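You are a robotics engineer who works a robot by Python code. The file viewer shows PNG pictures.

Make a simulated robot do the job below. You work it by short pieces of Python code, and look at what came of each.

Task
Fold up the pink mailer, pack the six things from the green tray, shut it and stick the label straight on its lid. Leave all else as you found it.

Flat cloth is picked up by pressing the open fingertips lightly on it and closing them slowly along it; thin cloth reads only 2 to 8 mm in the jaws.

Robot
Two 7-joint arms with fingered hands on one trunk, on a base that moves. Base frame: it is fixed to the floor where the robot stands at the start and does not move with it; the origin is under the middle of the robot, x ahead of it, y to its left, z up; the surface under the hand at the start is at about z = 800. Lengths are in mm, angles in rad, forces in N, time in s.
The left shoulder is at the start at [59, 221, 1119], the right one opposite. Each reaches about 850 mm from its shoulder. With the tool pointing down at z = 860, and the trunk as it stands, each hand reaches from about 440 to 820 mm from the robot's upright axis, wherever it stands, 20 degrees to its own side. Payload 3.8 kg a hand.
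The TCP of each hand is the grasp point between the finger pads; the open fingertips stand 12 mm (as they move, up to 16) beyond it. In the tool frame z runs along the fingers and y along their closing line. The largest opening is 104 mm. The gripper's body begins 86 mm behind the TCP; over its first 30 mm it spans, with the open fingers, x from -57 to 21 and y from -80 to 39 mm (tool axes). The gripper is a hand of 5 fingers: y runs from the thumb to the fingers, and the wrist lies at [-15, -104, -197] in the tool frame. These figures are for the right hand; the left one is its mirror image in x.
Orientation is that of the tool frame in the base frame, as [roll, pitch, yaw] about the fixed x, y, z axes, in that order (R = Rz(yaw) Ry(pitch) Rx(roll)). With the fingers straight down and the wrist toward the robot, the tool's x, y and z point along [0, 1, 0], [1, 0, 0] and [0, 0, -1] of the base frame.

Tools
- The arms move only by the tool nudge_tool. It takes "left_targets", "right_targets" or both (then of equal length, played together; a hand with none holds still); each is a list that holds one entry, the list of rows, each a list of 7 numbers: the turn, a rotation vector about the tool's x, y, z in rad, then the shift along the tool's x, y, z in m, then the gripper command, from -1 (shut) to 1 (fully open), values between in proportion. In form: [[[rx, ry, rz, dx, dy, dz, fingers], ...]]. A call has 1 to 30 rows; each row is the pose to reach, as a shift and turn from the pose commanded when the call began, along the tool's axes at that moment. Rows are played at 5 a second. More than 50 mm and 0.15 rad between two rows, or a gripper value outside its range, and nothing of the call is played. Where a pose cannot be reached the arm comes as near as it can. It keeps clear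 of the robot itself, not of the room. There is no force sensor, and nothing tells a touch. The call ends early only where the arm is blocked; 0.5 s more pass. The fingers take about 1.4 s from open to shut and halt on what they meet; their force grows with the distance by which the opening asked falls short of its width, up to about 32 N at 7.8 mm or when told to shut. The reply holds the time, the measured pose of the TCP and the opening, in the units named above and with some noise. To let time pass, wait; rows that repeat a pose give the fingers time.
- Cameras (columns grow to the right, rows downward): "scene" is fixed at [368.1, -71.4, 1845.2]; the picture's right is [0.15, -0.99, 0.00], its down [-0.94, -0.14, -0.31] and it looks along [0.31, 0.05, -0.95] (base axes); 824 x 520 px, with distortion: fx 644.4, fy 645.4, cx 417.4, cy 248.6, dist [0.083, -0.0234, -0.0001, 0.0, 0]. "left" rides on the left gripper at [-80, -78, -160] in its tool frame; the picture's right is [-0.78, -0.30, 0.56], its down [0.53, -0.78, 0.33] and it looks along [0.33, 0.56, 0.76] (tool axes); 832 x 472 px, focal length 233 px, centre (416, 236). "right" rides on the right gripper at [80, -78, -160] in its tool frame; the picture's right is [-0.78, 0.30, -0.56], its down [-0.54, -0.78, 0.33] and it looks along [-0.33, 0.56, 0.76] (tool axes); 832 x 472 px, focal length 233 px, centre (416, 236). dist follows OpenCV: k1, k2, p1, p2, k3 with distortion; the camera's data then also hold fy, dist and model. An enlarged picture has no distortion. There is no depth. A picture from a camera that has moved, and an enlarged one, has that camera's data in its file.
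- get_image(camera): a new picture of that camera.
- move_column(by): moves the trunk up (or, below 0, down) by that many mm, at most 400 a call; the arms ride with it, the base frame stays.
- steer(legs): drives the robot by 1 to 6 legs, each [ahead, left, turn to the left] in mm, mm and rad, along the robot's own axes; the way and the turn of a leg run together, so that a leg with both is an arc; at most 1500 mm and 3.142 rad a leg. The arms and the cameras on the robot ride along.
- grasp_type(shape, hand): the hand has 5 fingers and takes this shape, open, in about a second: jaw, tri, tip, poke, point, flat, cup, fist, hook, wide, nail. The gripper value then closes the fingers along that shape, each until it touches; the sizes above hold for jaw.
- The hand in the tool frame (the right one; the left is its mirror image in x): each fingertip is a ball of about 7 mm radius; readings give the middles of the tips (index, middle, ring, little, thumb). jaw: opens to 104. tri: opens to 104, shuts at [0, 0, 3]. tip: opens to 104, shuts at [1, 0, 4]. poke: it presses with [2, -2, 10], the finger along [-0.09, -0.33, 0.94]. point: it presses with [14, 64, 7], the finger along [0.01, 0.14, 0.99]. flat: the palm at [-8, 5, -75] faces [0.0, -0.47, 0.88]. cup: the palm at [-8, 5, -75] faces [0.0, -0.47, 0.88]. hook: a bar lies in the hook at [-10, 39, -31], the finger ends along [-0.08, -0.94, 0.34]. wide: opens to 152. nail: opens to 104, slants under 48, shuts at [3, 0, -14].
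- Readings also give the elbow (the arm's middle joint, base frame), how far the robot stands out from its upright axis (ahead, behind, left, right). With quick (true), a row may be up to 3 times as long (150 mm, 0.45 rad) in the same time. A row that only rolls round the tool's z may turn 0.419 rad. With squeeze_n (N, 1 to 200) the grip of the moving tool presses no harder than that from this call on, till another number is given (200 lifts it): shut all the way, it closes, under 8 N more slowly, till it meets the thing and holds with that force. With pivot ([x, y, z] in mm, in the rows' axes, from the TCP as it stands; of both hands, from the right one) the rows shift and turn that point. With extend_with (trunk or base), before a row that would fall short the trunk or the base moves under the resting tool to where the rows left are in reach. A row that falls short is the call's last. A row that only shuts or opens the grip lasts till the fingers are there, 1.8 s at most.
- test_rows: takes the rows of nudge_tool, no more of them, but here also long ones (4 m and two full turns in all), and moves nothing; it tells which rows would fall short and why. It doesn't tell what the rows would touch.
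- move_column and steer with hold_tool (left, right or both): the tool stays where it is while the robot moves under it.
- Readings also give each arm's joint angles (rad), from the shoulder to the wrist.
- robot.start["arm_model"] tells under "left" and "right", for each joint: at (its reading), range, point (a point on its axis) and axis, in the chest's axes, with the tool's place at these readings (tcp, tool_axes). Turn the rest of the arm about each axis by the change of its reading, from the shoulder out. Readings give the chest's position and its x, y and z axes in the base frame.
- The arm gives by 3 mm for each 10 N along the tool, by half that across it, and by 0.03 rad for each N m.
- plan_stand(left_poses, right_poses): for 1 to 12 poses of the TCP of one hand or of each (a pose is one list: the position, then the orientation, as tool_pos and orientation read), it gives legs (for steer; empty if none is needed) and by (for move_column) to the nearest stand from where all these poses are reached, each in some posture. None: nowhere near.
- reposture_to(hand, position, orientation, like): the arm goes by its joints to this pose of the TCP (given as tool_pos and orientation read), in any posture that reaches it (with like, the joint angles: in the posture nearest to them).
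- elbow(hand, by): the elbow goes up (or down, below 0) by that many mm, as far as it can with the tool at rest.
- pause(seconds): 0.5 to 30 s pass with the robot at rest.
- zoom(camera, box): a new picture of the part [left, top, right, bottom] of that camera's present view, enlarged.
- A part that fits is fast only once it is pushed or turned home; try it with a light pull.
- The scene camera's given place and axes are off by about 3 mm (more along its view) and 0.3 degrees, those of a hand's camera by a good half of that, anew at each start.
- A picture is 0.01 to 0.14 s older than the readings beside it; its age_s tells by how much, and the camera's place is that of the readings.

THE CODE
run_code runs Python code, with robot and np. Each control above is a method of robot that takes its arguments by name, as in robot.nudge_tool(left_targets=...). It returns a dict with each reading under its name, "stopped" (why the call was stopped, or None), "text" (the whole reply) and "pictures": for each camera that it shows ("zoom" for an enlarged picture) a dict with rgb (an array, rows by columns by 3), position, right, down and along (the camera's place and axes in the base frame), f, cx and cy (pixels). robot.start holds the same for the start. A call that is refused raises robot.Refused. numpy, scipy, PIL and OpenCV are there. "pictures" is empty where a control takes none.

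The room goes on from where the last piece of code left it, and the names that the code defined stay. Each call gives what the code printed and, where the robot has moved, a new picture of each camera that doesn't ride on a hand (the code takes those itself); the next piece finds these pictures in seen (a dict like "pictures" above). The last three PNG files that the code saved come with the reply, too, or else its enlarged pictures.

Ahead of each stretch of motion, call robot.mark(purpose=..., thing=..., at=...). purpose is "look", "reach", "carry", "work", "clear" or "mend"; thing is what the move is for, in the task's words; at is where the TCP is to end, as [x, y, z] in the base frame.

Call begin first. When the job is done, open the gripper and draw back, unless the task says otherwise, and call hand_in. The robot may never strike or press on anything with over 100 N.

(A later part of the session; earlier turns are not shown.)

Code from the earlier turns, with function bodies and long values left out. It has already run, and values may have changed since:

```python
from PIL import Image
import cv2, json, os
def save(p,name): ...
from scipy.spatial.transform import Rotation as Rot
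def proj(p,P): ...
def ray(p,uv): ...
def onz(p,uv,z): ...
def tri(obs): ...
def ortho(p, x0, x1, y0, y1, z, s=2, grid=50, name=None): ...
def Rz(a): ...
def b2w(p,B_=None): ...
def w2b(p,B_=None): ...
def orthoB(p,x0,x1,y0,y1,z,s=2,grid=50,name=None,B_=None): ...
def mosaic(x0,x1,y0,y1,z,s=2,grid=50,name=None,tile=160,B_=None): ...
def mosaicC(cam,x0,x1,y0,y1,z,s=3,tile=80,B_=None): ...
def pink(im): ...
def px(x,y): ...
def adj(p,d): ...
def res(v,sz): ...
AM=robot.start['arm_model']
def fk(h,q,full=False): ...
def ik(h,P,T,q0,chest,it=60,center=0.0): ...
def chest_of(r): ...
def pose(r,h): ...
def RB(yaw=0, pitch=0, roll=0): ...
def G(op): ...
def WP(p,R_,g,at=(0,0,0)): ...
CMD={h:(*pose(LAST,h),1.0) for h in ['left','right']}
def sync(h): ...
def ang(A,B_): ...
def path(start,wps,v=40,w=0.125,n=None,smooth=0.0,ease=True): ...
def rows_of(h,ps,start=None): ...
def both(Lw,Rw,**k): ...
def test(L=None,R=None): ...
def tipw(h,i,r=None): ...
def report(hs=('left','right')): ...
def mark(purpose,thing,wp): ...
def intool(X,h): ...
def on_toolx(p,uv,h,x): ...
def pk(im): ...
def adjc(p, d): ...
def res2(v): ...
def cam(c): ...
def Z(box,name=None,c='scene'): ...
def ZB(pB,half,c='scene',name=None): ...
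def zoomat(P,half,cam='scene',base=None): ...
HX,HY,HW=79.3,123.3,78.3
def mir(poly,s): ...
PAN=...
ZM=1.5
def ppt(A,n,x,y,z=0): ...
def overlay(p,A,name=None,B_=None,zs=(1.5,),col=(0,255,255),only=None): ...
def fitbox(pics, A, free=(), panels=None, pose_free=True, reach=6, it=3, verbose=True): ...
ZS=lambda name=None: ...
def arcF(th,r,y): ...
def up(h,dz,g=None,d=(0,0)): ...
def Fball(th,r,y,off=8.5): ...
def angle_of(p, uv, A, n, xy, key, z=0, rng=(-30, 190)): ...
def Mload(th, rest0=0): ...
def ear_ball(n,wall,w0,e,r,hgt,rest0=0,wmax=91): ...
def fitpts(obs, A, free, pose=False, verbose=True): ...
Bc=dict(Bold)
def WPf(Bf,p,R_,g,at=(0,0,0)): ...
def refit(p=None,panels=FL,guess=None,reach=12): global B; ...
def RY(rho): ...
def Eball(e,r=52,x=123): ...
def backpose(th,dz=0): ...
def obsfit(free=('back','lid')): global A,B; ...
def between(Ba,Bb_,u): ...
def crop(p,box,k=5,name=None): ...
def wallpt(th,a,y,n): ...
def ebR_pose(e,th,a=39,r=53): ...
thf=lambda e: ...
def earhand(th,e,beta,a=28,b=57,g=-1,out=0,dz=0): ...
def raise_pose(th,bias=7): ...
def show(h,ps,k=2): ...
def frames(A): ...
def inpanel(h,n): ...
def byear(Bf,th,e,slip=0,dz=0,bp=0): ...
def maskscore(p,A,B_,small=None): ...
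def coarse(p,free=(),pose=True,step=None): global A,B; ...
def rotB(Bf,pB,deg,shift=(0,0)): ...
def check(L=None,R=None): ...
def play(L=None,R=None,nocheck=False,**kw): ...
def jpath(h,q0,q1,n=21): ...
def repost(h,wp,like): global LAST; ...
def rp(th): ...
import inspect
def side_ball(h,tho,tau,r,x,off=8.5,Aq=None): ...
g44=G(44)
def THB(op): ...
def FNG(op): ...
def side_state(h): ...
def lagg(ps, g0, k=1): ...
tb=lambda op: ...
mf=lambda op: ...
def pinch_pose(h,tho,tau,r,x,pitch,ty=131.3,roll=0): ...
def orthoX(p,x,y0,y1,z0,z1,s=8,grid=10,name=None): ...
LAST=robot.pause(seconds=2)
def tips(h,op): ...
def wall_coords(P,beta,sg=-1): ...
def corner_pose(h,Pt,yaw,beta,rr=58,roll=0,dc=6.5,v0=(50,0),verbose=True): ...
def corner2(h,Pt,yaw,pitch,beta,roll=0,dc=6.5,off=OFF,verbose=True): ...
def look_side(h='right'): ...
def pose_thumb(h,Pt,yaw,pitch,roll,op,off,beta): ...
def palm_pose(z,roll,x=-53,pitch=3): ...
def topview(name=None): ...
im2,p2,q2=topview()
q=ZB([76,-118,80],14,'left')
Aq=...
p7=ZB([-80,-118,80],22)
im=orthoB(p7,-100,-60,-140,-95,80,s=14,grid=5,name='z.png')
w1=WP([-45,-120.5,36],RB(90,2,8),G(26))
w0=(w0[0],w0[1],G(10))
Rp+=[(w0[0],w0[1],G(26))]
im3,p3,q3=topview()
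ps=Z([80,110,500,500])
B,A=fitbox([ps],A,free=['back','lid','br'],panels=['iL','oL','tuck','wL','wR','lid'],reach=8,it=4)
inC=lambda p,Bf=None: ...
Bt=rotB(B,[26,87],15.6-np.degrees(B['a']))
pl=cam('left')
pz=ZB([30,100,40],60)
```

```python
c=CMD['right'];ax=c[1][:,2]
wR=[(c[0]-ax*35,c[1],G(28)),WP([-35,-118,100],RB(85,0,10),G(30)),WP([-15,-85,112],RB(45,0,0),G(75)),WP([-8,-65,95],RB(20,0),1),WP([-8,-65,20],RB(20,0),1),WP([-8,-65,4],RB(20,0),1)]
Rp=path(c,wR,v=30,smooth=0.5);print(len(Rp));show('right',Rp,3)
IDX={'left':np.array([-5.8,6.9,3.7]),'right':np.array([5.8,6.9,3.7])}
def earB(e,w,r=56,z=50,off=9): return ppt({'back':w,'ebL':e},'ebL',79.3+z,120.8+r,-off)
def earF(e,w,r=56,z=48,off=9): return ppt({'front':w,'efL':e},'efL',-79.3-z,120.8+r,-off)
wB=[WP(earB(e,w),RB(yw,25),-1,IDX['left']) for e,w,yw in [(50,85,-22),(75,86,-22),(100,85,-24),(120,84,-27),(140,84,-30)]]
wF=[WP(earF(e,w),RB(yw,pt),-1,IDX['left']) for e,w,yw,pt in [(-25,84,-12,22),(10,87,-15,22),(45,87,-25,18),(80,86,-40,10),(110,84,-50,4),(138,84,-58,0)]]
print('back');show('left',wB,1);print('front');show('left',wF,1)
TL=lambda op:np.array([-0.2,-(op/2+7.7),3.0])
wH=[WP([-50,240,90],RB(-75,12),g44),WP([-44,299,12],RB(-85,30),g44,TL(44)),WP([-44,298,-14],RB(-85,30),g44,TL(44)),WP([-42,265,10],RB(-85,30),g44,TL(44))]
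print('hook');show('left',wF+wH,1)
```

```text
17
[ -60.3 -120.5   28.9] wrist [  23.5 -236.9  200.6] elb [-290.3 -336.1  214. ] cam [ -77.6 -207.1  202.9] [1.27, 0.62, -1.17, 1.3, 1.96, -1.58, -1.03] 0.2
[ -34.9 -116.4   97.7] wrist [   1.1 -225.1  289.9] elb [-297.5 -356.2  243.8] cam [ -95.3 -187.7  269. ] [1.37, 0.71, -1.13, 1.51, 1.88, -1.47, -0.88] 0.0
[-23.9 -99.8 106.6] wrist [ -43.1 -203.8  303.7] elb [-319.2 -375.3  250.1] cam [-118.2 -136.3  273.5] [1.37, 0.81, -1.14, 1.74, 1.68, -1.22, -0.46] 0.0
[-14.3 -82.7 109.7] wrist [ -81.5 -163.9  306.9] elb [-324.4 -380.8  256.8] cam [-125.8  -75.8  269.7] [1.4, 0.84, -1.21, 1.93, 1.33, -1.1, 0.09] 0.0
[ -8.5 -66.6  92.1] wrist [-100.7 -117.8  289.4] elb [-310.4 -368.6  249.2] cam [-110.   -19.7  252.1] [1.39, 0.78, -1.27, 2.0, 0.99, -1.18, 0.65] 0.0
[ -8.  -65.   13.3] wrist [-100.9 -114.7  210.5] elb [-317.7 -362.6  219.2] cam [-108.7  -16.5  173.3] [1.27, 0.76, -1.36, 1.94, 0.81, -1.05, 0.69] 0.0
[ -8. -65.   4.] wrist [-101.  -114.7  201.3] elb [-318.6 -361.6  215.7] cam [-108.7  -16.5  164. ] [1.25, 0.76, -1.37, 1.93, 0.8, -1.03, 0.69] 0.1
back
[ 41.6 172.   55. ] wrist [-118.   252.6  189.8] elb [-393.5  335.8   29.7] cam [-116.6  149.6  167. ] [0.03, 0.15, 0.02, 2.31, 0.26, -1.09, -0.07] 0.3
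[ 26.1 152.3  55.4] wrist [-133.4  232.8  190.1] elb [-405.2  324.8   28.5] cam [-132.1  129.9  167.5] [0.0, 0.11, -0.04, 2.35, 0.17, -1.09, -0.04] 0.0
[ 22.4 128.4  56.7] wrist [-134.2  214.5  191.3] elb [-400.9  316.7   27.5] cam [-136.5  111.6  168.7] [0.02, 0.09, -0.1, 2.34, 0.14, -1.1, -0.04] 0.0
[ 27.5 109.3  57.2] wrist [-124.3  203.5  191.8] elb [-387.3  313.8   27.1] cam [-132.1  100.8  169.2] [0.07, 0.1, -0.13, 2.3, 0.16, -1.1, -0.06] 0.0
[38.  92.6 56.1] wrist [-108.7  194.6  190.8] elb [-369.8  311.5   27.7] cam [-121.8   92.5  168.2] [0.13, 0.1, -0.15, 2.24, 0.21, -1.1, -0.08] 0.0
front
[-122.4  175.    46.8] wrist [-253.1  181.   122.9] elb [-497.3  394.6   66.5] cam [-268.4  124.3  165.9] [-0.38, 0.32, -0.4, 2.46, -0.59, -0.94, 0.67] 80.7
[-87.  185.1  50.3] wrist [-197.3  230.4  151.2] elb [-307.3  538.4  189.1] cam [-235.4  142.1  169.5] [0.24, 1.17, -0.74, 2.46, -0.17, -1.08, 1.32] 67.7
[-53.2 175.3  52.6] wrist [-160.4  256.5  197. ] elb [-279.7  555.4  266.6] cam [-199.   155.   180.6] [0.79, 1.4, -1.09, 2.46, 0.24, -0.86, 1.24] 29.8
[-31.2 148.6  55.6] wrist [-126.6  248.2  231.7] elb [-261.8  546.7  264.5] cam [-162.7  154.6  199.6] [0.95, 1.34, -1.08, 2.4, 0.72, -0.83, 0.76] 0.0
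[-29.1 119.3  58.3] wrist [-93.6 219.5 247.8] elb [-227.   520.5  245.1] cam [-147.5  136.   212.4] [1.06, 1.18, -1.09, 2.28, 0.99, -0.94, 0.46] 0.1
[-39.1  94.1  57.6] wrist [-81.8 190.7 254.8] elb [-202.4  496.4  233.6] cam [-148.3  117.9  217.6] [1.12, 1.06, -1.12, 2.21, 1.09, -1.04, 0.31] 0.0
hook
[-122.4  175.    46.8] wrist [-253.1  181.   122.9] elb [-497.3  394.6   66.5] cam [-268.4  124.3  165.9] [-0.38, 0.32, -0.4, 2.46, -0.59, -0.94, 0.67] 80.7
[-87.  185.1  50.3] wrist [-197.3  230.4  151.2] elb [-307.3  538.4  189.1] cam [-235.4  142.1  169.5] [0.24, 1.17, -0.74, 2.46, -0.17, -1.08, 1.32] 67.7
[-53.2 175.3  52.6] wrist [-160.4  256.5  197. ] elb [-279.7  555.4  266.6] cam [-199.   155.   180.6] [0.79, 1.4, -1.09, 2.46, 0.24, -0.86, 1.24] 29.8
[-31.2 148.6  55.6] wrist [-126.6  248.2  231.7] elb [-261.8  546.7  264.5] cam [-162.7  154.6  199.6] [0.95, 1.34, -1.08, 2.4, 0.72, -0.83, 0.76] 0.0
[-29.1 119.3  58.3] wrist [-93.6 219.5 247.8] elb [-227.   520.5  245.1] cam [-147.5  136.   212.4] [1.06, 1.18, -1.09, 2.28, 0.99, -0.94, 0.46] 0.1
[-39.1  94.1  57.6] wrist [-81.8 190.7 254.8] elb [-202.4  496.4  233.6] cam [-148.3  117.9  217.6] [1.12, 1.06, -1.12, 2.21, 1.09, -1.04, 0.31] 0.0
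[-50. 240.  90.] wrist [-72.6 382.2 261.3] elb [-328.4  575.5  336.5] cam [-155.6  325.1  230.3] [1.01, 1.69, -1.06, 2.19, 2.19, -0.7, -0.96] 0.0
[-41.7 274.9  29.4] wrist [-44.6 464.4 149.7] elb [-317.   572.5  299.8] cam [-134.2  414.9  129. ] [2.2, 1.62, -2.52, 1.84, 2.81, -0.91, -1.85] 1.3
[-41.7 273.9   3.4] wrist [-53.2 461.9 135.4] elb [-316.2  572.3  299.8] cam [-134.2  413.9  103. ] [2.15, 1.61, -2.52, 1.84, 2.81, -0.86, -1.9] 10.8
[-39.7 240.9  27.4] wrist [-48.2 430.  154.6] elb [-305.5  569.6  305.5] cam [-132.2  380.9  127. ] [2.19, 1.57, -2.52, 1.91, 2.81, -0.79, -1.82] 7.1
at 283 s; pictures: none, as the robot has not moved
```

```python
def chest_moved(ahead,left,turn,dz=0):
    cp,cR=chest_of(LAST);x,y,hd=LAST['robot x, y, heading'];o=np.array([x,y,0.])
    o2=o+Rz(hd)@np.array([ahead,left,0.]);return o2+Rz(turn)@(cp-o)+[0,0,dz],Rz(turn)@cR
def margins(h,wps,ch,q0=None,verbose=False):
    q=q0 if q0 is not None else LAST[h+'_joint angles'];rg=np.array(AM[h]['range']);worst=9;emax=0;wj=None
    for w in wps:
        q,e1,e2,pts=ik(h,w[0],w[1],q,ch,center=0.3)
        m=np.minimum(q-rg[:,0],rg[:,1]-q);emax=max(emax,e1)
        if m.min()<worst: worst=m.min();wj=int(m.argmin())
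        if verbose: print(w2b(w[0]).round(0),q.round(2),round(e1,1))
    return round(worst,2),wj,round(emax,1)
def leftset(Bf):
    W=lambda p,R_,g,at=(0,0,0):WPf(Bf,p,R_,g,at)
    wB=[W(earB(e,w),RB(yw,25),-1,IDX['left']) for e,w,yw in [(50,85,-22),(100,85,-24),(140,84,-30)]]
    wF=[W(earF(e,w),RB(yw,pt),-1,IDX['left']) for e,w,yw,pt in [(-25,84,-25,12),(10,87,-25,12),(45,87,-30,12),(80,86,-40,10),(110,84,-50,4),(138,84,-58,0)]]
    wH=[W([-50,240,90],RB(-75,12),g44),W([-44,298,-14],RB(-82,30),g44,TL(44)),W([-42,170,110],RB(-85,22),g44,TL(44)),W([-42,70,100],RB(-90,10),0),W([-42,82,92],RB(-60,0,-7),0),W([-55,123,25],RB(-90,3,-22),0)]
    return wB+wF,wH,[W([-8,-65,5],RB(20,0),1)]
for nm,Bf,mv in [('box back',Bt,(0,0,0)),('back 70',B,(-70,0,0)),('back 100',B,(-100,0,0)),('turn .19 only',B,(0,0,0.19)),('back 60, turn .15',B,(-60,0,0.15)),('back 90 turn .1',B,(-90,0,0.1)),('back 50 right 50 turn .19',B,(-50,-50,0.19)),('back 80 left 40',B,(-80,40,0))]:
    ch=chest_moved(*mv);a,b,c_=leftset(Bf)
    print(nm,margins('left',a,ch),margins('left',a+b,ch),margins('left',a[-1:]+b,ch),margins('right',c_,ch))
```

```text
box back (np.float64(0.05), 3, np.float64(41.3)) (np.float64(0.05), 3, np.float64(41.3)) (np.float64(0.36), 3, np.float64(0.0)) (np.float64(0.45), 3, np.float64(0.0))
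back 70 (np.float64(0.05), 3, np.float64(16.9)) (np.float64(0.05), 3, np.float64(16.9)) (np.float64(0.5), 5, np.float64(0.0)) (np.float64(0.87), 3, np.float64(0.0))
back 100 (np.float64(0.08), 3, np.float64(0.0)) (np.float64(0.08), 3, np.float64(0.0)) (np.float64(0.51), 5, np.float64(0.0)) (np.float64(0.95), 1, np.float64(0.0))
turn .19 only (np.float64(0.05), 3, np.float64(38.2)) (np.float64(0.05), 3, np.float64(38.2)) (np.float64(0.46), 3, np.float64(0.0)) (np.float64(0.41), 3, np.float64(0.0))
back 60, turn .15 (np.float64(0.06), 3, np.float64(0.0)) (np.float64(0.06), 3, np.float64(0.0)) (np.float64(0.52), 5, np.float64(0.0)) (np.float64(0.68), 3, np.float64(0.0))
back 90 turn .1 (np.float64(0.12), 3, np.float64(0.0)) (np.float64(0.12), 3, np.float64(0.0)) (np.float64(0.5), 5, np.float64(0.0)) (np.float64(0.86), 3, np.float64(0.0))
back 50 right 50 turn .19 (np.float64(0.06), 3, np.float64(0.0)) (np.float64(0.06), 3, np.float64(0.0)) (np.float64(0.47), 5, np.float64(0.0)) (np.float64(0.66), 3, np.float64(0.0))
back 80 left 40 (np.float64(0.05), 3, np.float64(5.3)) (np.float64(0.05), 3, np.float64(5.3)) (np.float64(0.51), 5, np.float64(0.0)) (np.float64(0.88), 3, np.float64(0.0))
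at 283 s; pictures: none, as the robot has not moved
```

```python
c=CMD['left']
w0=(c[0]+[0,0,5],c[1],G(16));w1=(c[0]+Rz(B['a'])@[-4,6,45],c[1],G(22))
w2=WP([28,140,112],RB(-24,25),G(4),IDX['left'])
Lp=path(c,[w0,w1,w2],v=22,smooth=0.5);print(len(Lp));show('left',Lp,3)
mark('clear','pink mailer: back left ear',w2)
play(L=Lp);report(['right'])
ps=Z([80,110,500,500])
B,A=fitbox([ps],{**A,'back':85},free=['back','lid'],panels=['iL','oL','tuck','wL','wR','lid'],reach=12,it=5)
A['ebL']=60
overlay(ps,A,'ov.png')
p6=look_side()
```

```text
15
[26.2 86.6 26.9] wrist [-112.2  132.   196.8] elb [-290.8  370.3   56.2] cam [-152.3  113.2  101.1] [0.38, 0.4, -0.53, 2.17, 0.17, -1.34, -0.75] 0.0
[22.6 93.9 69. ] wrist [-115.8  140.4  238.5] elb [-276.7  366.1   60.7] cam [-156.   119.3  143.4] [0.43, 0.39, -0.48, 2.24, 0.23, -1.46, -0.75] 0.0
[ 22.6 109.8  83.2] wrist [-117.   172.4  246.4] elb [-303.6  357.5   48.1] cam [-154.7  117.9  164.5] [0.33, 0.33, -0.32, 2.3, 0.24, -1.42, -0.55] 0.0
[ 22.8 125.9  95.4] wrist [-121.7  201.7  248.4] elb [-332.7  339.8   36.6] cam [-149.   120.   187.7] [0.24, 0.23, -0.18, 2.36, 0.23, -1.37, -0.36] 0.0
[ 23.1 142.  107.6] wrist [-129.5  226.3  247.7] elb [-359.9  312.4   28.7] cam [-140.   127.1  213.7] [0.16, 0.11, -0.05, 2.41, 0.21, -1.33, -0.18] 0.0
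[ 23.2 148.5 112.4] wrist [-133.3  234.6  247. ] elb [-369.8  299.    27.1] cam [-135.7  131.7  224.5] [0.14, 0.05, -0.01, 2.43, 0.2, -1.32, -0.1] 0.1
NOTE ["left joints allow a turn about the tool's z of: [4.014, -0.873]"]
left tcpB [ 22.7 148.  114.2] err [-0.5 -0.5  1.8] rot [0.3 0.1 0. ] open 3.3 
   index [-6.1, 9.0, 3.5] [ 29.  138.5 114.8] thumb [0.3, -10.6, 3.6] [ 15.4 151.6 106.5] 
   q [0.15, 0.229, -0.054, 2.431, 0.243, -1.293, 0.063] elbowB [-354.9  347.8   33.8]
right tcpB [ -63.4 -119.6   21.9] err [0.2 0.4 1.6] rot [-0.1 -0.7  0.1] open 26.1 
   index [6.0, 20.4, 3.4] [-69.6 -98.9  21.9] thumb [0.2, -21.0, 3.0] [ -65.4 -140.3   18.1] 
   q [1.253, 0.635, -1.176, 1.325, 1.951, -1.553, -1.03] elbowB [-294.1 -341.8  211.4]
shift in B [-2.5 -1.6  0. ] angle 25.61 {'back': np.float64(81.5), 'lid': np.float64(1.9)} n 99 med 0.17
[[6.0, 20.4, 3.4], [-11.0, 19.9, 3.7], [-28.7, 21.6, 1.0], [-43.8, 21.6, -12.0], [0.2, -21.0, 3.0]] [array([-64.9, -98.7,  21.9]), array([-49.2, -99.1,  15.5]), array([-31.7, -97.4,  11.7]), array([-12.9, -97.9,  18.3]), array([ -59.8, -140.1,   18.1])] 26.0
at 287 s; pictures: scene, ov.png, s.png
```

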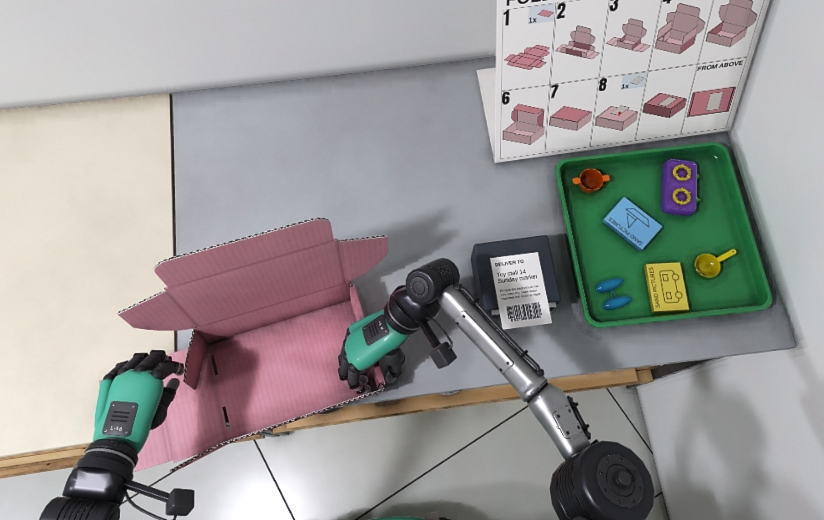

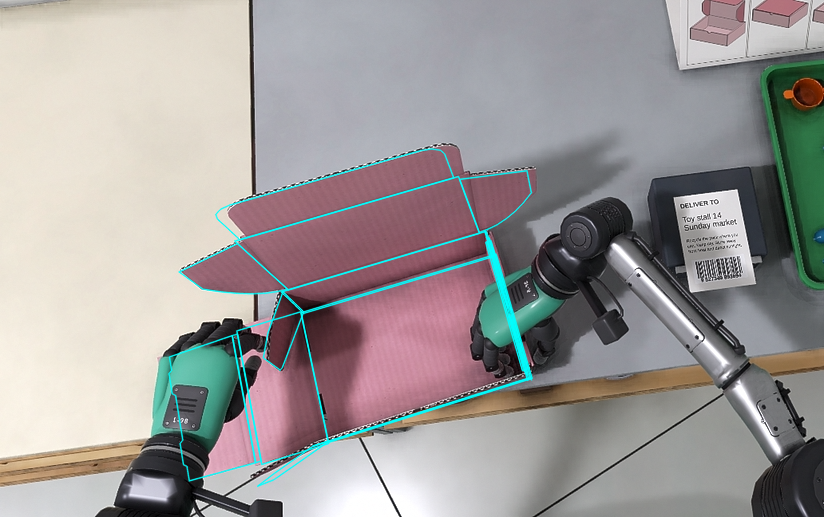

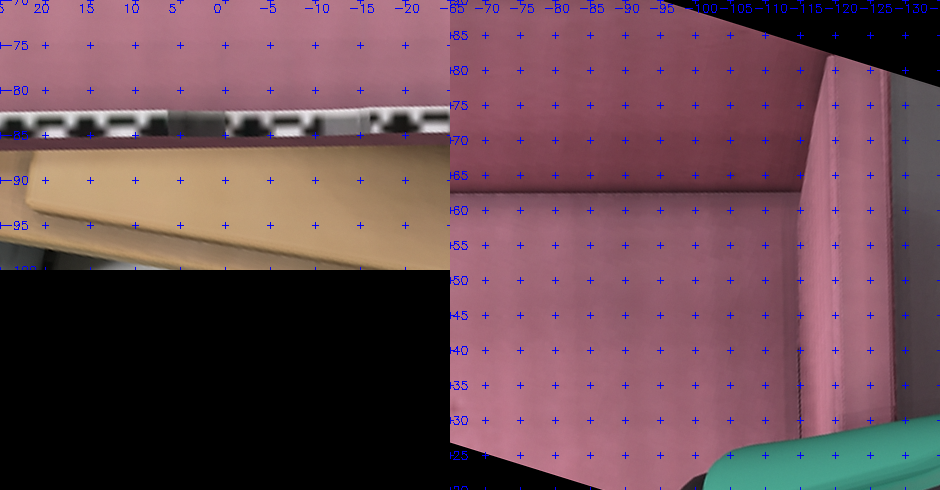

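```python
Bs,As=B,dict(A)
B,A=fitbox([ps],{**A,'br':-1.5},free=['back','lid','br'],panels=['iL','oL','tuck','wL','wR','lid'],reach=12,it=5)
B,A=fitbox([ps],A,free=['back','lid','br','bp'],panels=['iL','oL','tuck','wL','wR','lid'],reach=6,it=3)
overlay(ps,A,'ov.png')
p6=ZB([50,-115,50],30);save(p6,'z.png')
im3,p3,q3=topview()
pl=ZB([0,-115,20],60,'left')
Image.fromarray(np.vstack([cv2.resize(im3,(832,236)),np.clip(pl['rgb']*1.4,0,255).astype(np.uint8)])).save('cmp.png')
print(HX,HY)
```

```text
shift in B [ 2.1 -2.5  0. ] angle 26.27 {'back': np.float64(79.9), 'lid': np.float64(4.0), 'br': np.float64(-2.9)} n 112 med 0.15
shift in B [-1.2 -0.6  0. ] angle 26.32 {'back': np.float64(81.5), 'lid': np.float64(5.4), 'br': np.float64(-2.8), 'bp': np.float64(2.9)} n 114 med 0.18
79.3 123.3
at 287 s; pictures: ov.png, z.png, cmp.png
```

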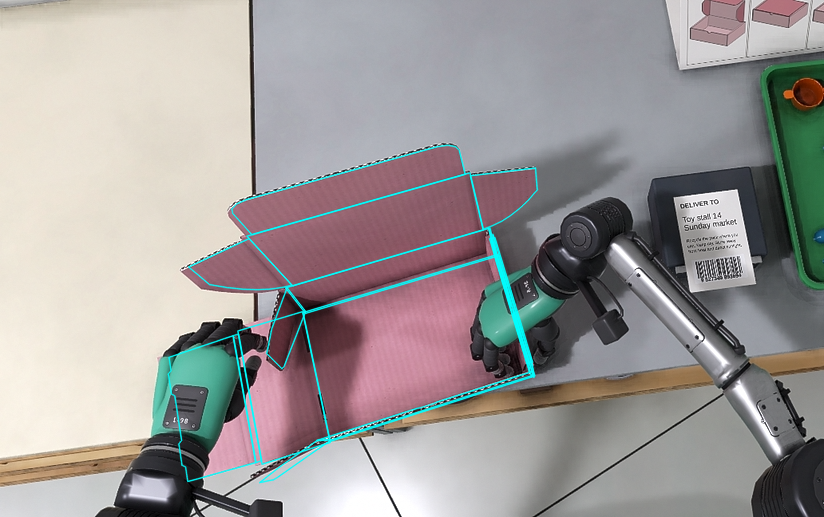

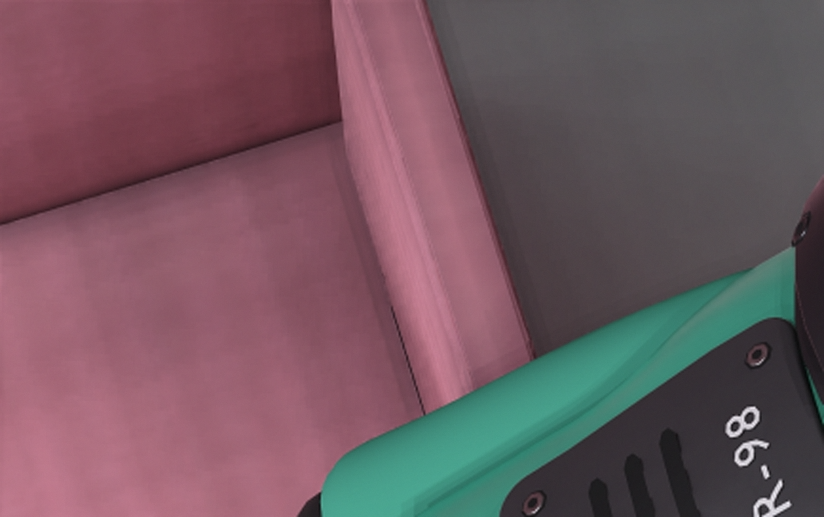

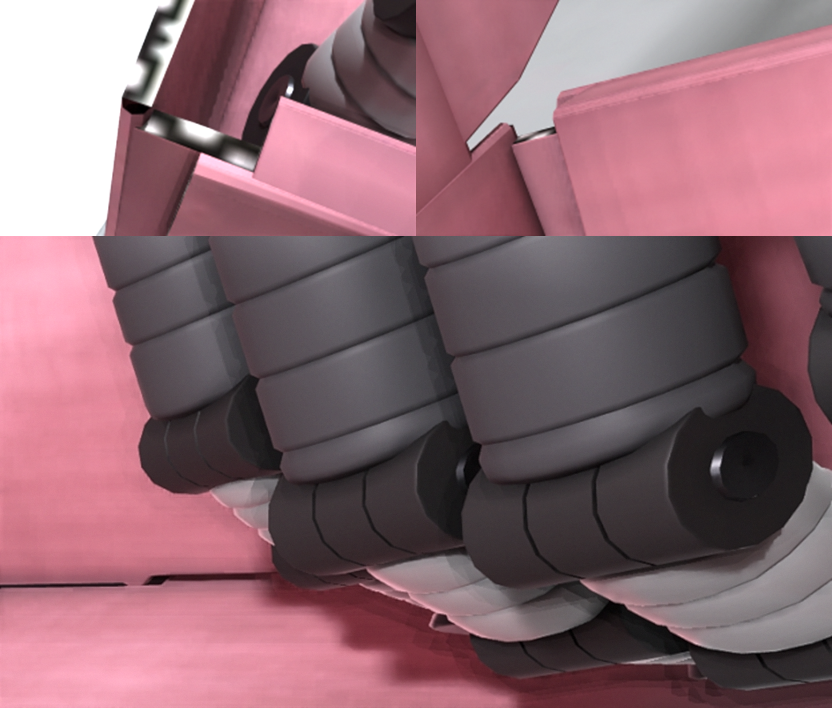

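```python
pl=ZB([42,-112,5],24,'left');a=np.clip(pl['rgb']*1.4,0,255).astype(np.uint8);Image.fromarray(a).save('l.png')
pl2=ZB([20,-112,35],110,'left');save(pl2,'l2.png')
A2={**A,'bp':0,'oR':90,'sR':82,'iR':98}
overlay(pl2,A2,'l2.png',only=['base','iR','back'],zs=(1.25,))
pr=ZB([-50,-125,20],90,'right');save(pr,'r.png')
```

```text
at 287 s; pictures: l.png, l2.png, r.png
```

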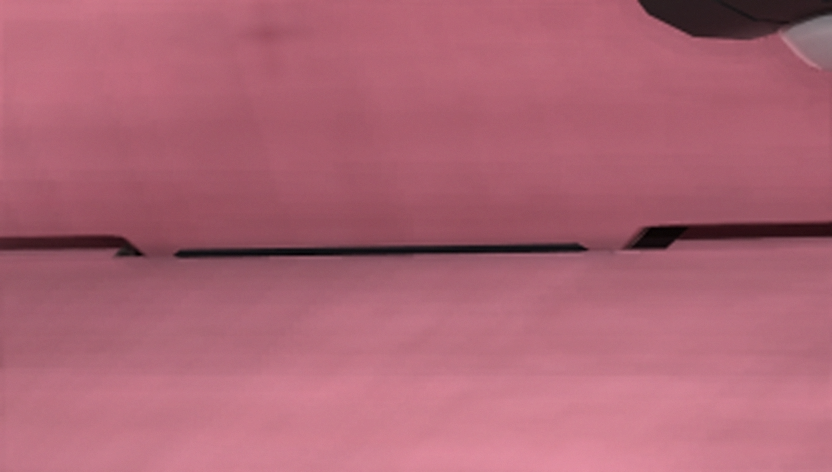

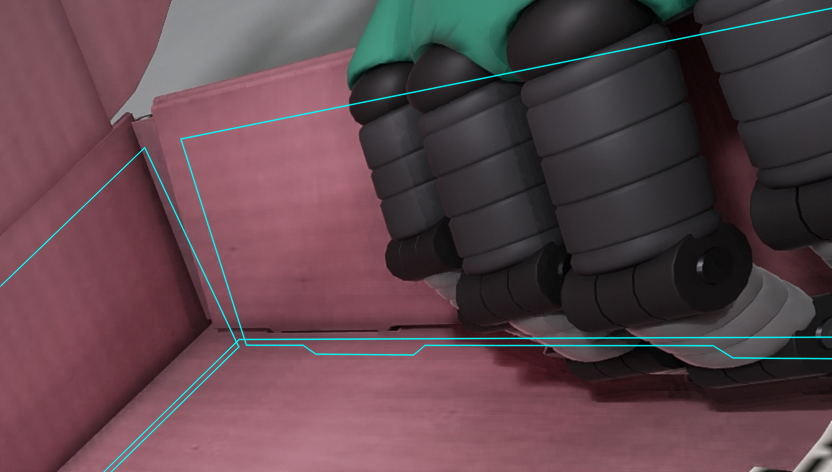

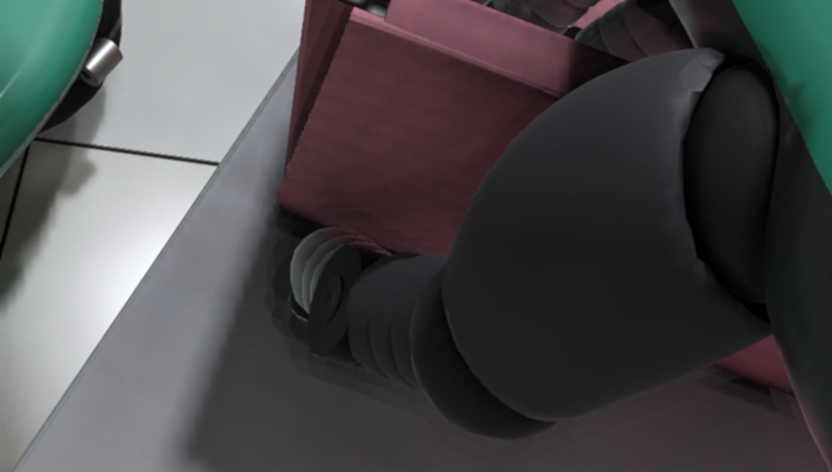

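```python
def frames(A):
    R1=Rot.from_euler('y',A.get('bp',0),degrees=True).as_matrix();c1=np.array([HX,0,0.])
    br=A.get('br',0);R2=Rot.from_euler('x',-br,degrees=True).as_matrix();c2=np.array([0,HY if br>0 else -HY,0.])
    Rb=R1@R2;tb=R1@((c2-R2@c2)-c1)+c1+np.array([0,0,ZM+A.get('bz',0)])
    F={'base':(Rb,tb)}
    for n,(par,h,d,_) in PAN.items():
        if par is None: continue
        ax=np.cross([*d,0],[0,0,1.]);Ri=Rot.from_rotvec(ax*np.radians(A.get(n,0))).as_matrix();h3=np.array([*h,0.])
        Rp_,tp=F[par];F[n]=(Rp_@Ri,Rp_@(h3-Ri@h3)+tp)
    return F
pl=cam('left')
A.update(bp=0,br=-2.5,back=83,lid=0)
B,A=fitbox([ps,pl],A,free=['back','lid','br','oL'],panels=['iL','oL','tuck','wL','wR','lid','oR','front'],reach=10,it=5)
overlay(ps,A,'ov.png');overlay(pl,A,'l.png')
report()
wL=[WP([-30,110,135],RB(-24,12),G(30)),WP([-104,20,105],RB(-22,0),g44,TL(44)),WP([-102,15,62],RB(-20,-3),g44,TL(44)),WP([-90,15,58],RB(-20,-3),g44,TL(44))]
show('left',path(CMD['left'],wL,v=30),2)
```

```text
shift in B [2.8 5.1 0. ] angle 26.93 {'back': np.float64(85.9), 'lid': np.float64(-1.8), 'br': np.float64(-4.3), 'oL': np.float64(-0.8)} n 225 med 0.31
left tcpB [ 21.5 147.7 114.2] err [-0.5 -0.5  1.8] rot [0.3 0.1 0. ] open 3.3 
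   index [-6.1, 9.0, 3.5] [ 27.8 138.2 114.8] thumb [0.3, -10.6, 3.6] [ 14.2 151.3 106.5] 
   q [0.15, 0.229, -0.054, 2.431, 0.243, -1.293, 0.063] elbowB [-355.9  347.7   33.8]
right tcpB [ -64.8 -119.8   21.9] err [0.2 0.4 1.6] rot [-0.1 -0.7  0.1] open 26.1 
   index [6.0, 20.4, 3.4] [-70.9 -99.2  21.9] thumb [0.2, -21.0, 3.0] [ -66.8 -140.6   18.1] 
   q [1.253, 0.635, -1.176, 1.325, 1.951, -1.553, -1.03] elbowB [-295.6 -341.9  211.4]
[ 15.2 143.1 115.4] wrist [-137.6  227.7  255.2] elb [-352.4  343.6   34.2] cam [-140.6  125.   231.5] [0.17, 0.22, -0.08, 2.44, 0.23, -1.34, 0.08] 0.0
[-25.8 113.  133.2] wrist [-150.3  185.   302.3] elb [-302.6  316.7   41.7] cam [-160.8   85.6  271.5] [0.36, 0.18, -0.24, 2.46, 0.14, -1.72, 0.19] 2.6
[-51.   64.3 122.8] wrist [-161.3  127.8  306.8] elb [-287.2  284.4   45.8] cam [-170.4   28.4  272.9] [0.44, 0.1, -0.44, 2.4, 0.01, -1.87, 0.3] 0.0
[-74.2  13.9 109.3] wrist [-167.2   67.8  305.4] elb [-279.7  245.8   52.2] cam [-178.   -30.3  268.5] [0.51, -0.01, -0.6, 2.27, -0.1, -1.96, 0.39] 0.0
[-70.4   5.   62.3] wrist [-153.7   51.2  264.7] elb [-295.3  251.8   45.3] cam [-163.1  -46.4  226.1] [0.45, 0.0, -0.62, 2.18, -0.12, -1.87, 0.44] 0.0
[-61.9   5.   59.4] wrist [-145.2   51.3  261.9] elb [-292.6  251.8   46.2] cam [-154.6  -46.4  223.3] [0.46, 0.01, -0.6, 2.15, -0.11, -1.85, 0.43] 0.1
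at 287 s; pictures: ov.png, l.png
```

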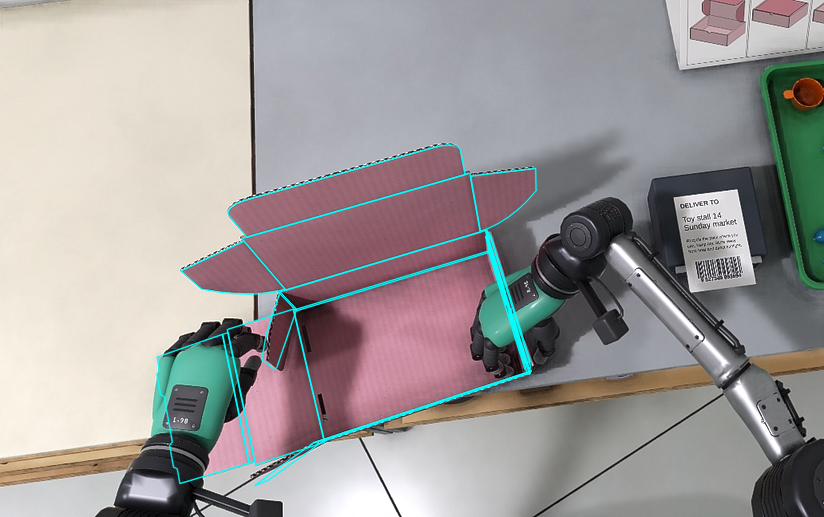

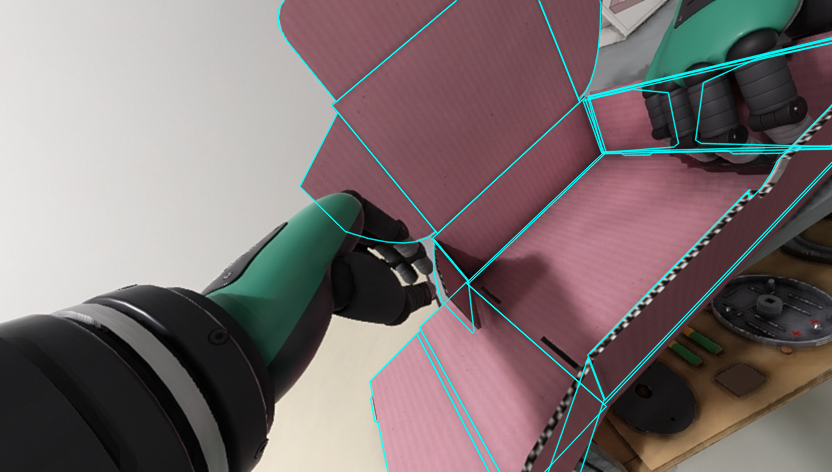

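```python
wL=[WP([-5,105,128],RB(-26,12),G(25)),WP([-106,24,118],RB(-24,0),g44,TL(44)),WP([-104,18,66],RB(-20,-3),g44,TL(44))]
Lp=path(CMD['left'],wL,v=28,smooth=0.6)
wr=WP([-63,-118.5,19.0],RB(89,-1,22),G(10))
print(w2b(CMD['right'][0]),np.degrees(Rot.from_matrix(Rz(-B['a'])@CMD['right'][1]@RB(89,3,22).T).as_rotvec()))
Rp=path(CMD['right'],[(wr[0],wr[1],G(26))],n=len(Lp)-4)+path((wr[0],wr[1],G(26)),[(wr[0],wr[1],-1)],n=4)
mark('reach','pink mailer: front wall, to free the right tabs',wL[-1])
play(L=Lp,R=Rp,squeeze_n=14)
ps=Z([80,110,500,500]);pl=cam('left')
B,A=fitbox([ps,pl],{**A,'br':-1.5},free=['back','lid','br','oL'],panels=['iL','oL','tuck','wL','wR','lid'],reach=10,it=5)
overlay(ps,A,'ov.png');overlay(pl,A,'l.png')
p6=look_side();report()
```

```text
[ -65.1 -120.2   20.3] [-0.   0.  -1.1]
NOTE ["left joints allow a turn about the tool's z of: [4.014, -0.175]", "right joints allow a turn about the tool's z of: [4.014, -0.873]"]
left tcpB [-74.    6.5  68. ] err [ 1.9 -1.5  0.6] rot [ 0.3 -0.1 -0.2] open 42.4 
   index [-5.7, 29.2, 4.2] [-48.8  -8.8  62.2] thumb [0.5, -30.0, 2.8] [-102.1   17.4   66.8] 
   q [0.651, 0.239, -0.77, 2.197, 0.152, -1.894, 0.728] elbowB [-233.   306.2   76.6]
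right tcpB [ -62.3 -119.5   22. ] err [ 0.7 -1.   3. ] rot [ 0.1 -1.1 -0. ] open 14.3 
   index [6.1, 10.7, 1.3] [ -68.2 -108.6   22.8] thumb [0.5, -8.7, 1.5] [ -63.4 -128.2   20.9] 
   q [1.281, 0.614, -1.203, 1.328, 1.904, -1.564, -0.998] elbowB [-288.9 -334.7  217.4]
shift in B [-4.   0.2  0. ] angle 23.49 {'back': np.float64(77.1), 'lid': np.float64(6.5), 'br': np.float64(-0.7), 'oL': np.float64(-1.1)} n 145 med 0.28
[[6.1, 10.7, 1.3], [-11.7, 11.1, 3.3], [-28.8, 11.0, -0.5], [-42.5, 11.9, -12.0], [0.5, -8.7, 1.5]] [array([ -57.5, -112.5,   22.8]), array([ -41.7, -111.5,   14.6]), array([ -24.3, -111. ,   12. ]), array([  -7.5, -109.3,   17.9]), array([ -51.6, -131.7,   20.9])] 0
left tcpB [-70.2   2.1  68. ] err [ 2.  -1.4  0.6] rot [ 0.3 -0.1 -0.2] open 42.4 
   index [-5.7, 29.2, 4.2] [-44.1 -11.7  62.2] thumb [0.5, -30.0, 2.8] [-98.9  11.3  66.8] 
   q [0.651, 0.239, -0.77, 2.197, 0.152, -1.894, 0.728] elbowB [-246.9  291.8   76.6]
right tcpB [ -50.9 -122.9   22. ] err [ 0.8 -0.9  3. ] rot [ 0.2 -1.1 -0. ] open 14.3 
   index [6.1, 10.7, 1.3] [ -57.5 -112.5   22.8] thumb [0.5, -8.7, 1.5] [ -51.6 -131.7   20.9] 
   q [1.281, 0.614, -1.203, 1.328, 1.904, -1.564, -0.998] elbowB [-264.3 -351.3  217.4]
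at 290 s; pictures: scene, ov.png, l.png, s.png
```

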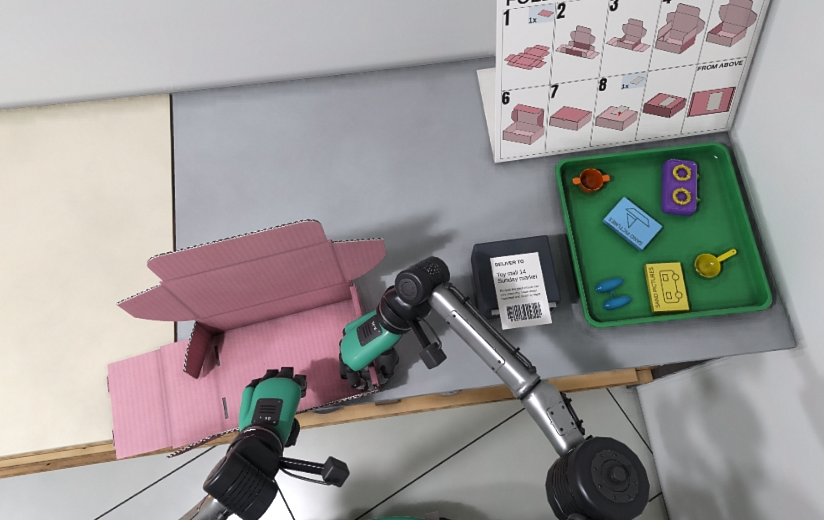

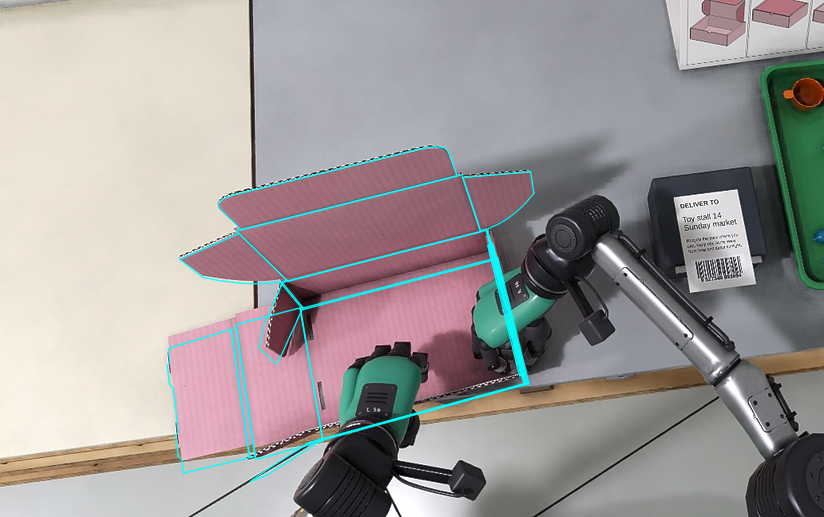

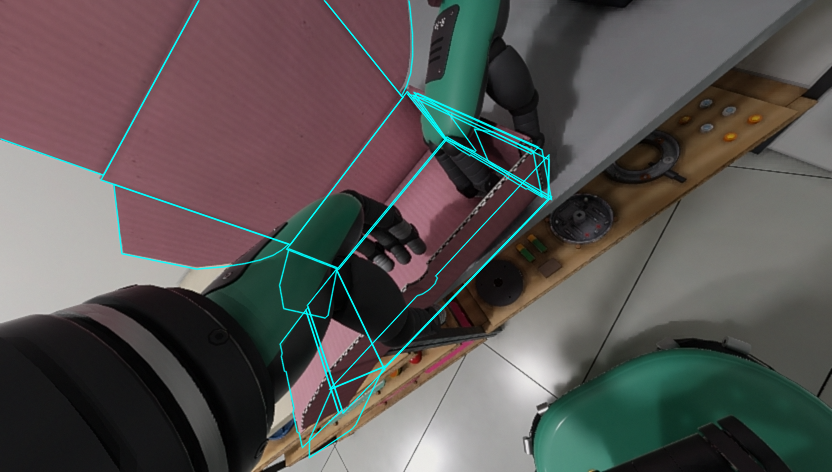

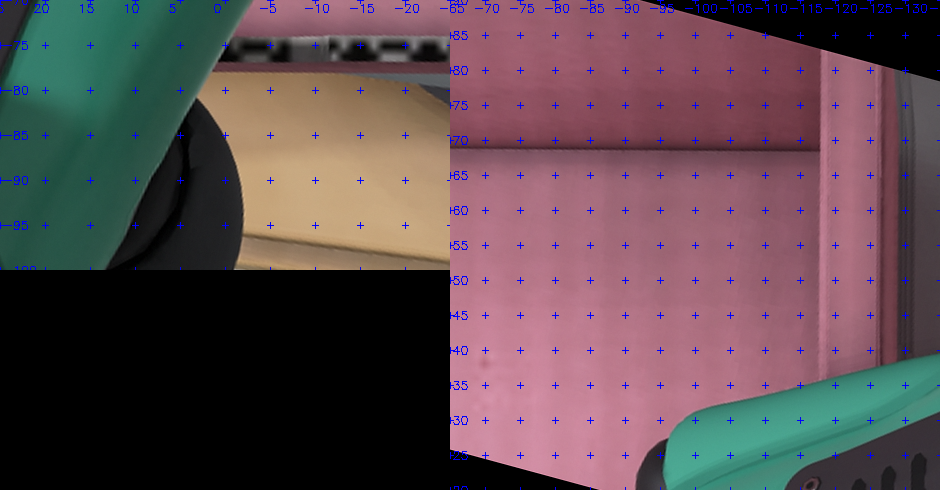

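```python
B=rotB(B,[0,0],0,(12,0));A.update(back=84,lid=-1,br=0,oL=0)
B,A=fitbox([ps,pl],A,free=['back','lid','br'],panels=['iL','oL','tuck','wL','wR','lid','oR'],reach=7,it=5)
overlay(ps,A,'ov.png');overlay(pl,A,'l.png')
def look_front(y=-40):
    pf=ZB([-85,y,70],25);return orthoB(pf,-100,-70,y-25,y+25,79.5,s=9,grid=5)
Image.fromarray(look_front()).save('f.png')
report()
```

```text
shift in B [ 0.8 -0.5  0. ] angle 23.15 {'back': np.float64(85.6), 'lid': np.float64(-1.5), 'br': np.float64(-0.3)} n 216 med 0.24
left tcpB [-83.    2.1  68. ] err [ 2.  -1.4  0.6] rot [ 0.3 -0.1 -0.2] open 42.4 
   index [-5.7, 29.2, 4.2] [-56.9 -11.5  62.2] thumb [0.5, -30.0, 2.8] [-111.8   11.1   66.8] 
   q [0.651, 0.239, -0.77, 2.197, 0.152, -1.894, 0.728] elbowB [-261.5  290.7   76.6]
right tcpB [ -63.1 -122.8   22. ] err [ 0.8 -0.9  3. ] rot [ 0.2 -1.1 -0. ] open 14.3 
   index [6.1, 10.7, 1.3] [ -69.7 -112.4   22.8] thumb [0.5, -8.7, 1.5] [ -63.6 -131.5   20.9] 
   q [1.281, 0.614, -1.203, 1.328, 1.904, -1.564, -0.998] elbowB [-275.  -352.5  217.4]
at 290 s; pictures: ov.png, l.png, f.png
```

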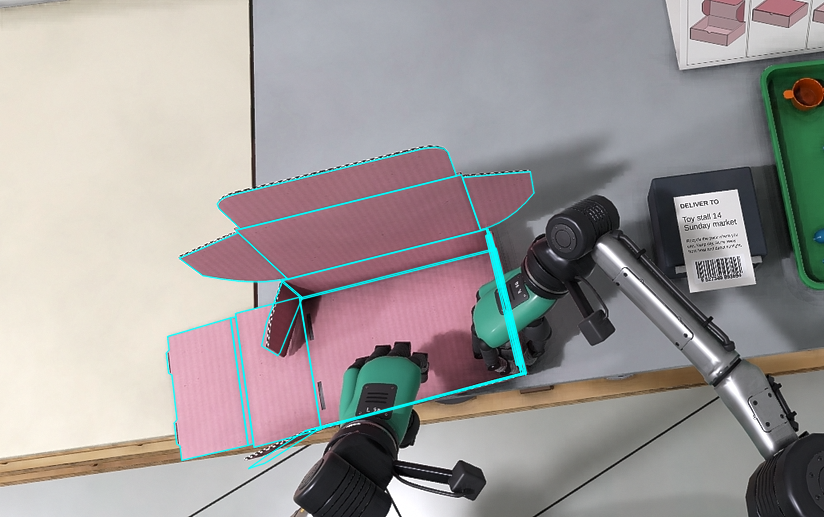

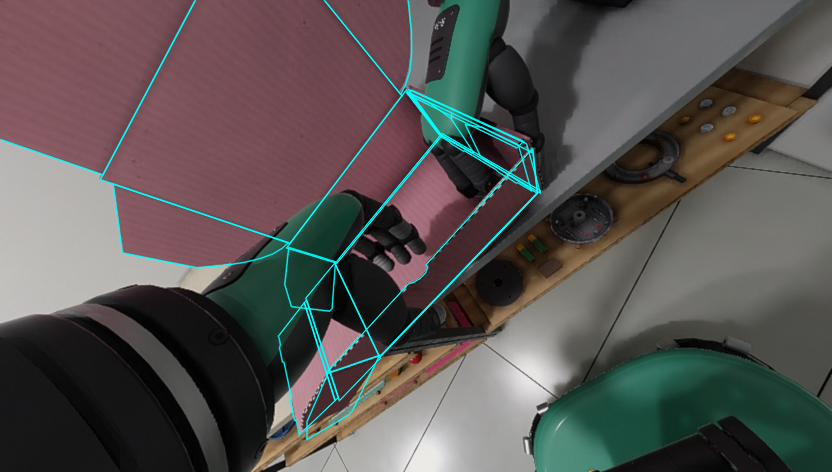

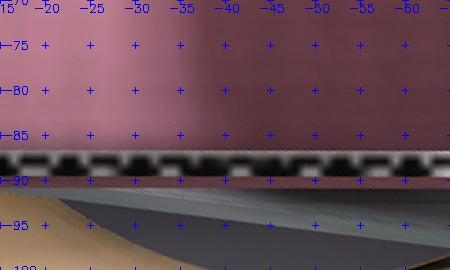

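```python
L1=path(CMD['left'],[WP([-99,8,60],RB(-18,-3),g44,TL(44))],n=3)+path(WP([-99,8,60],RB(-18,-3),g44,TL(44)),[WP([-91,8,59],RB(-18,-3),g44,TL(44))],n=4)
r1=WP([-63.5,-123.0,20],RB(90,4,23),-1);r2=WP([-63.5,-123.0,2.5],RB(90,4,23),-1)
R1=path(CMD['right'],[r1],n=4)+[r1]*2+path(r1,[r2],n=6)
mark('work','pink mailer: right tabs pressed home',r2)
r=play(L=L1,R=R1)
print(LAST['right_fingertips'],[w2b(tipw('right',i)).round(1) for i in range(5)])
ps=Z([80,110,500,500]);pl=cam('left')
B,A=fitbox([ps,pl],A,free=['back','lid','br'],panels=['iL','oL','tuck','wL','wR','lid','oR'],reach=7,it=4)
overlay(ps,A,'ov.png')
Image.fromarray(look_front()).save('f.png')
pl=ZB([42,-115,10],40,'left');a=np.clip(pl['rgb']*1.4,0,255).astype(np.uint8)
im4,_,_=topview();Image.fromarray(np.vstack([cv2.resize(im4,(832,236)),a])).save('l.png')
```

```text
NOTE ["left joints allow a turn about the tool's z of: [4.014, -0.349]", "right joints allow a turn about the tool's z of: [2.793, -0.873]"]
left tcpB [-63.2  -2.   61. ] err [-0.6 -1.   0.6] rot [ 0.3 -0.3  0.2] open 42.4 
   index [-5.7, 29.2, 4.2] [-37.3 -16.3  55.3] thumb [0.5, -30.0, 2.8] [-91.7   7.7  59.7] 
   q [0.672, 0.237, -0.747, 2.115, 0.18, -1.822, 0.682] elbowB [-256.4  290.1   74.8]
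right tcpB [ -60.9 -121.6   19.6] err [ 2.6  1.4 17.1] rot [-0.1 -2.8  0.9] open 11.4 
   index [6.2, 9.1, 2.2] [ -67.7 -112.7   20.3] thumb [1.8, -10.2, 1.3] [ -62.9 -131.8   18.3] 
   q [1.236, 0.63, -1.159, 1.307, 1.946, -1.536, -1.049] elbowB [-281.9 -357.   207.8]
[[6.2, 9.1, 2.2], [-10.4, 9.6, 2.1], [-27.2, 8.2, -1.5], [-43.7, 10.4, -12.6], [1.8, -10.2, 1.3]] [array([ -67.7, -112.7,   20.3]), array([ -52.1, -111.5,   14.7]), array([ -35. , -112.4,   12.2]), array([ -15.8, -110.2,   17. ]), array([ -62.9, -131.8,   18.3])]
shift in B [-9.5  3.4  0. ] angle 21.89 {'back': np.float64(79.1), 'lid': np.float64(3.1), 'br': np.float64(-0.8)} n 69 med 0.56
at 293 s; pictures: scene, ov.png, f.png, l.png
```

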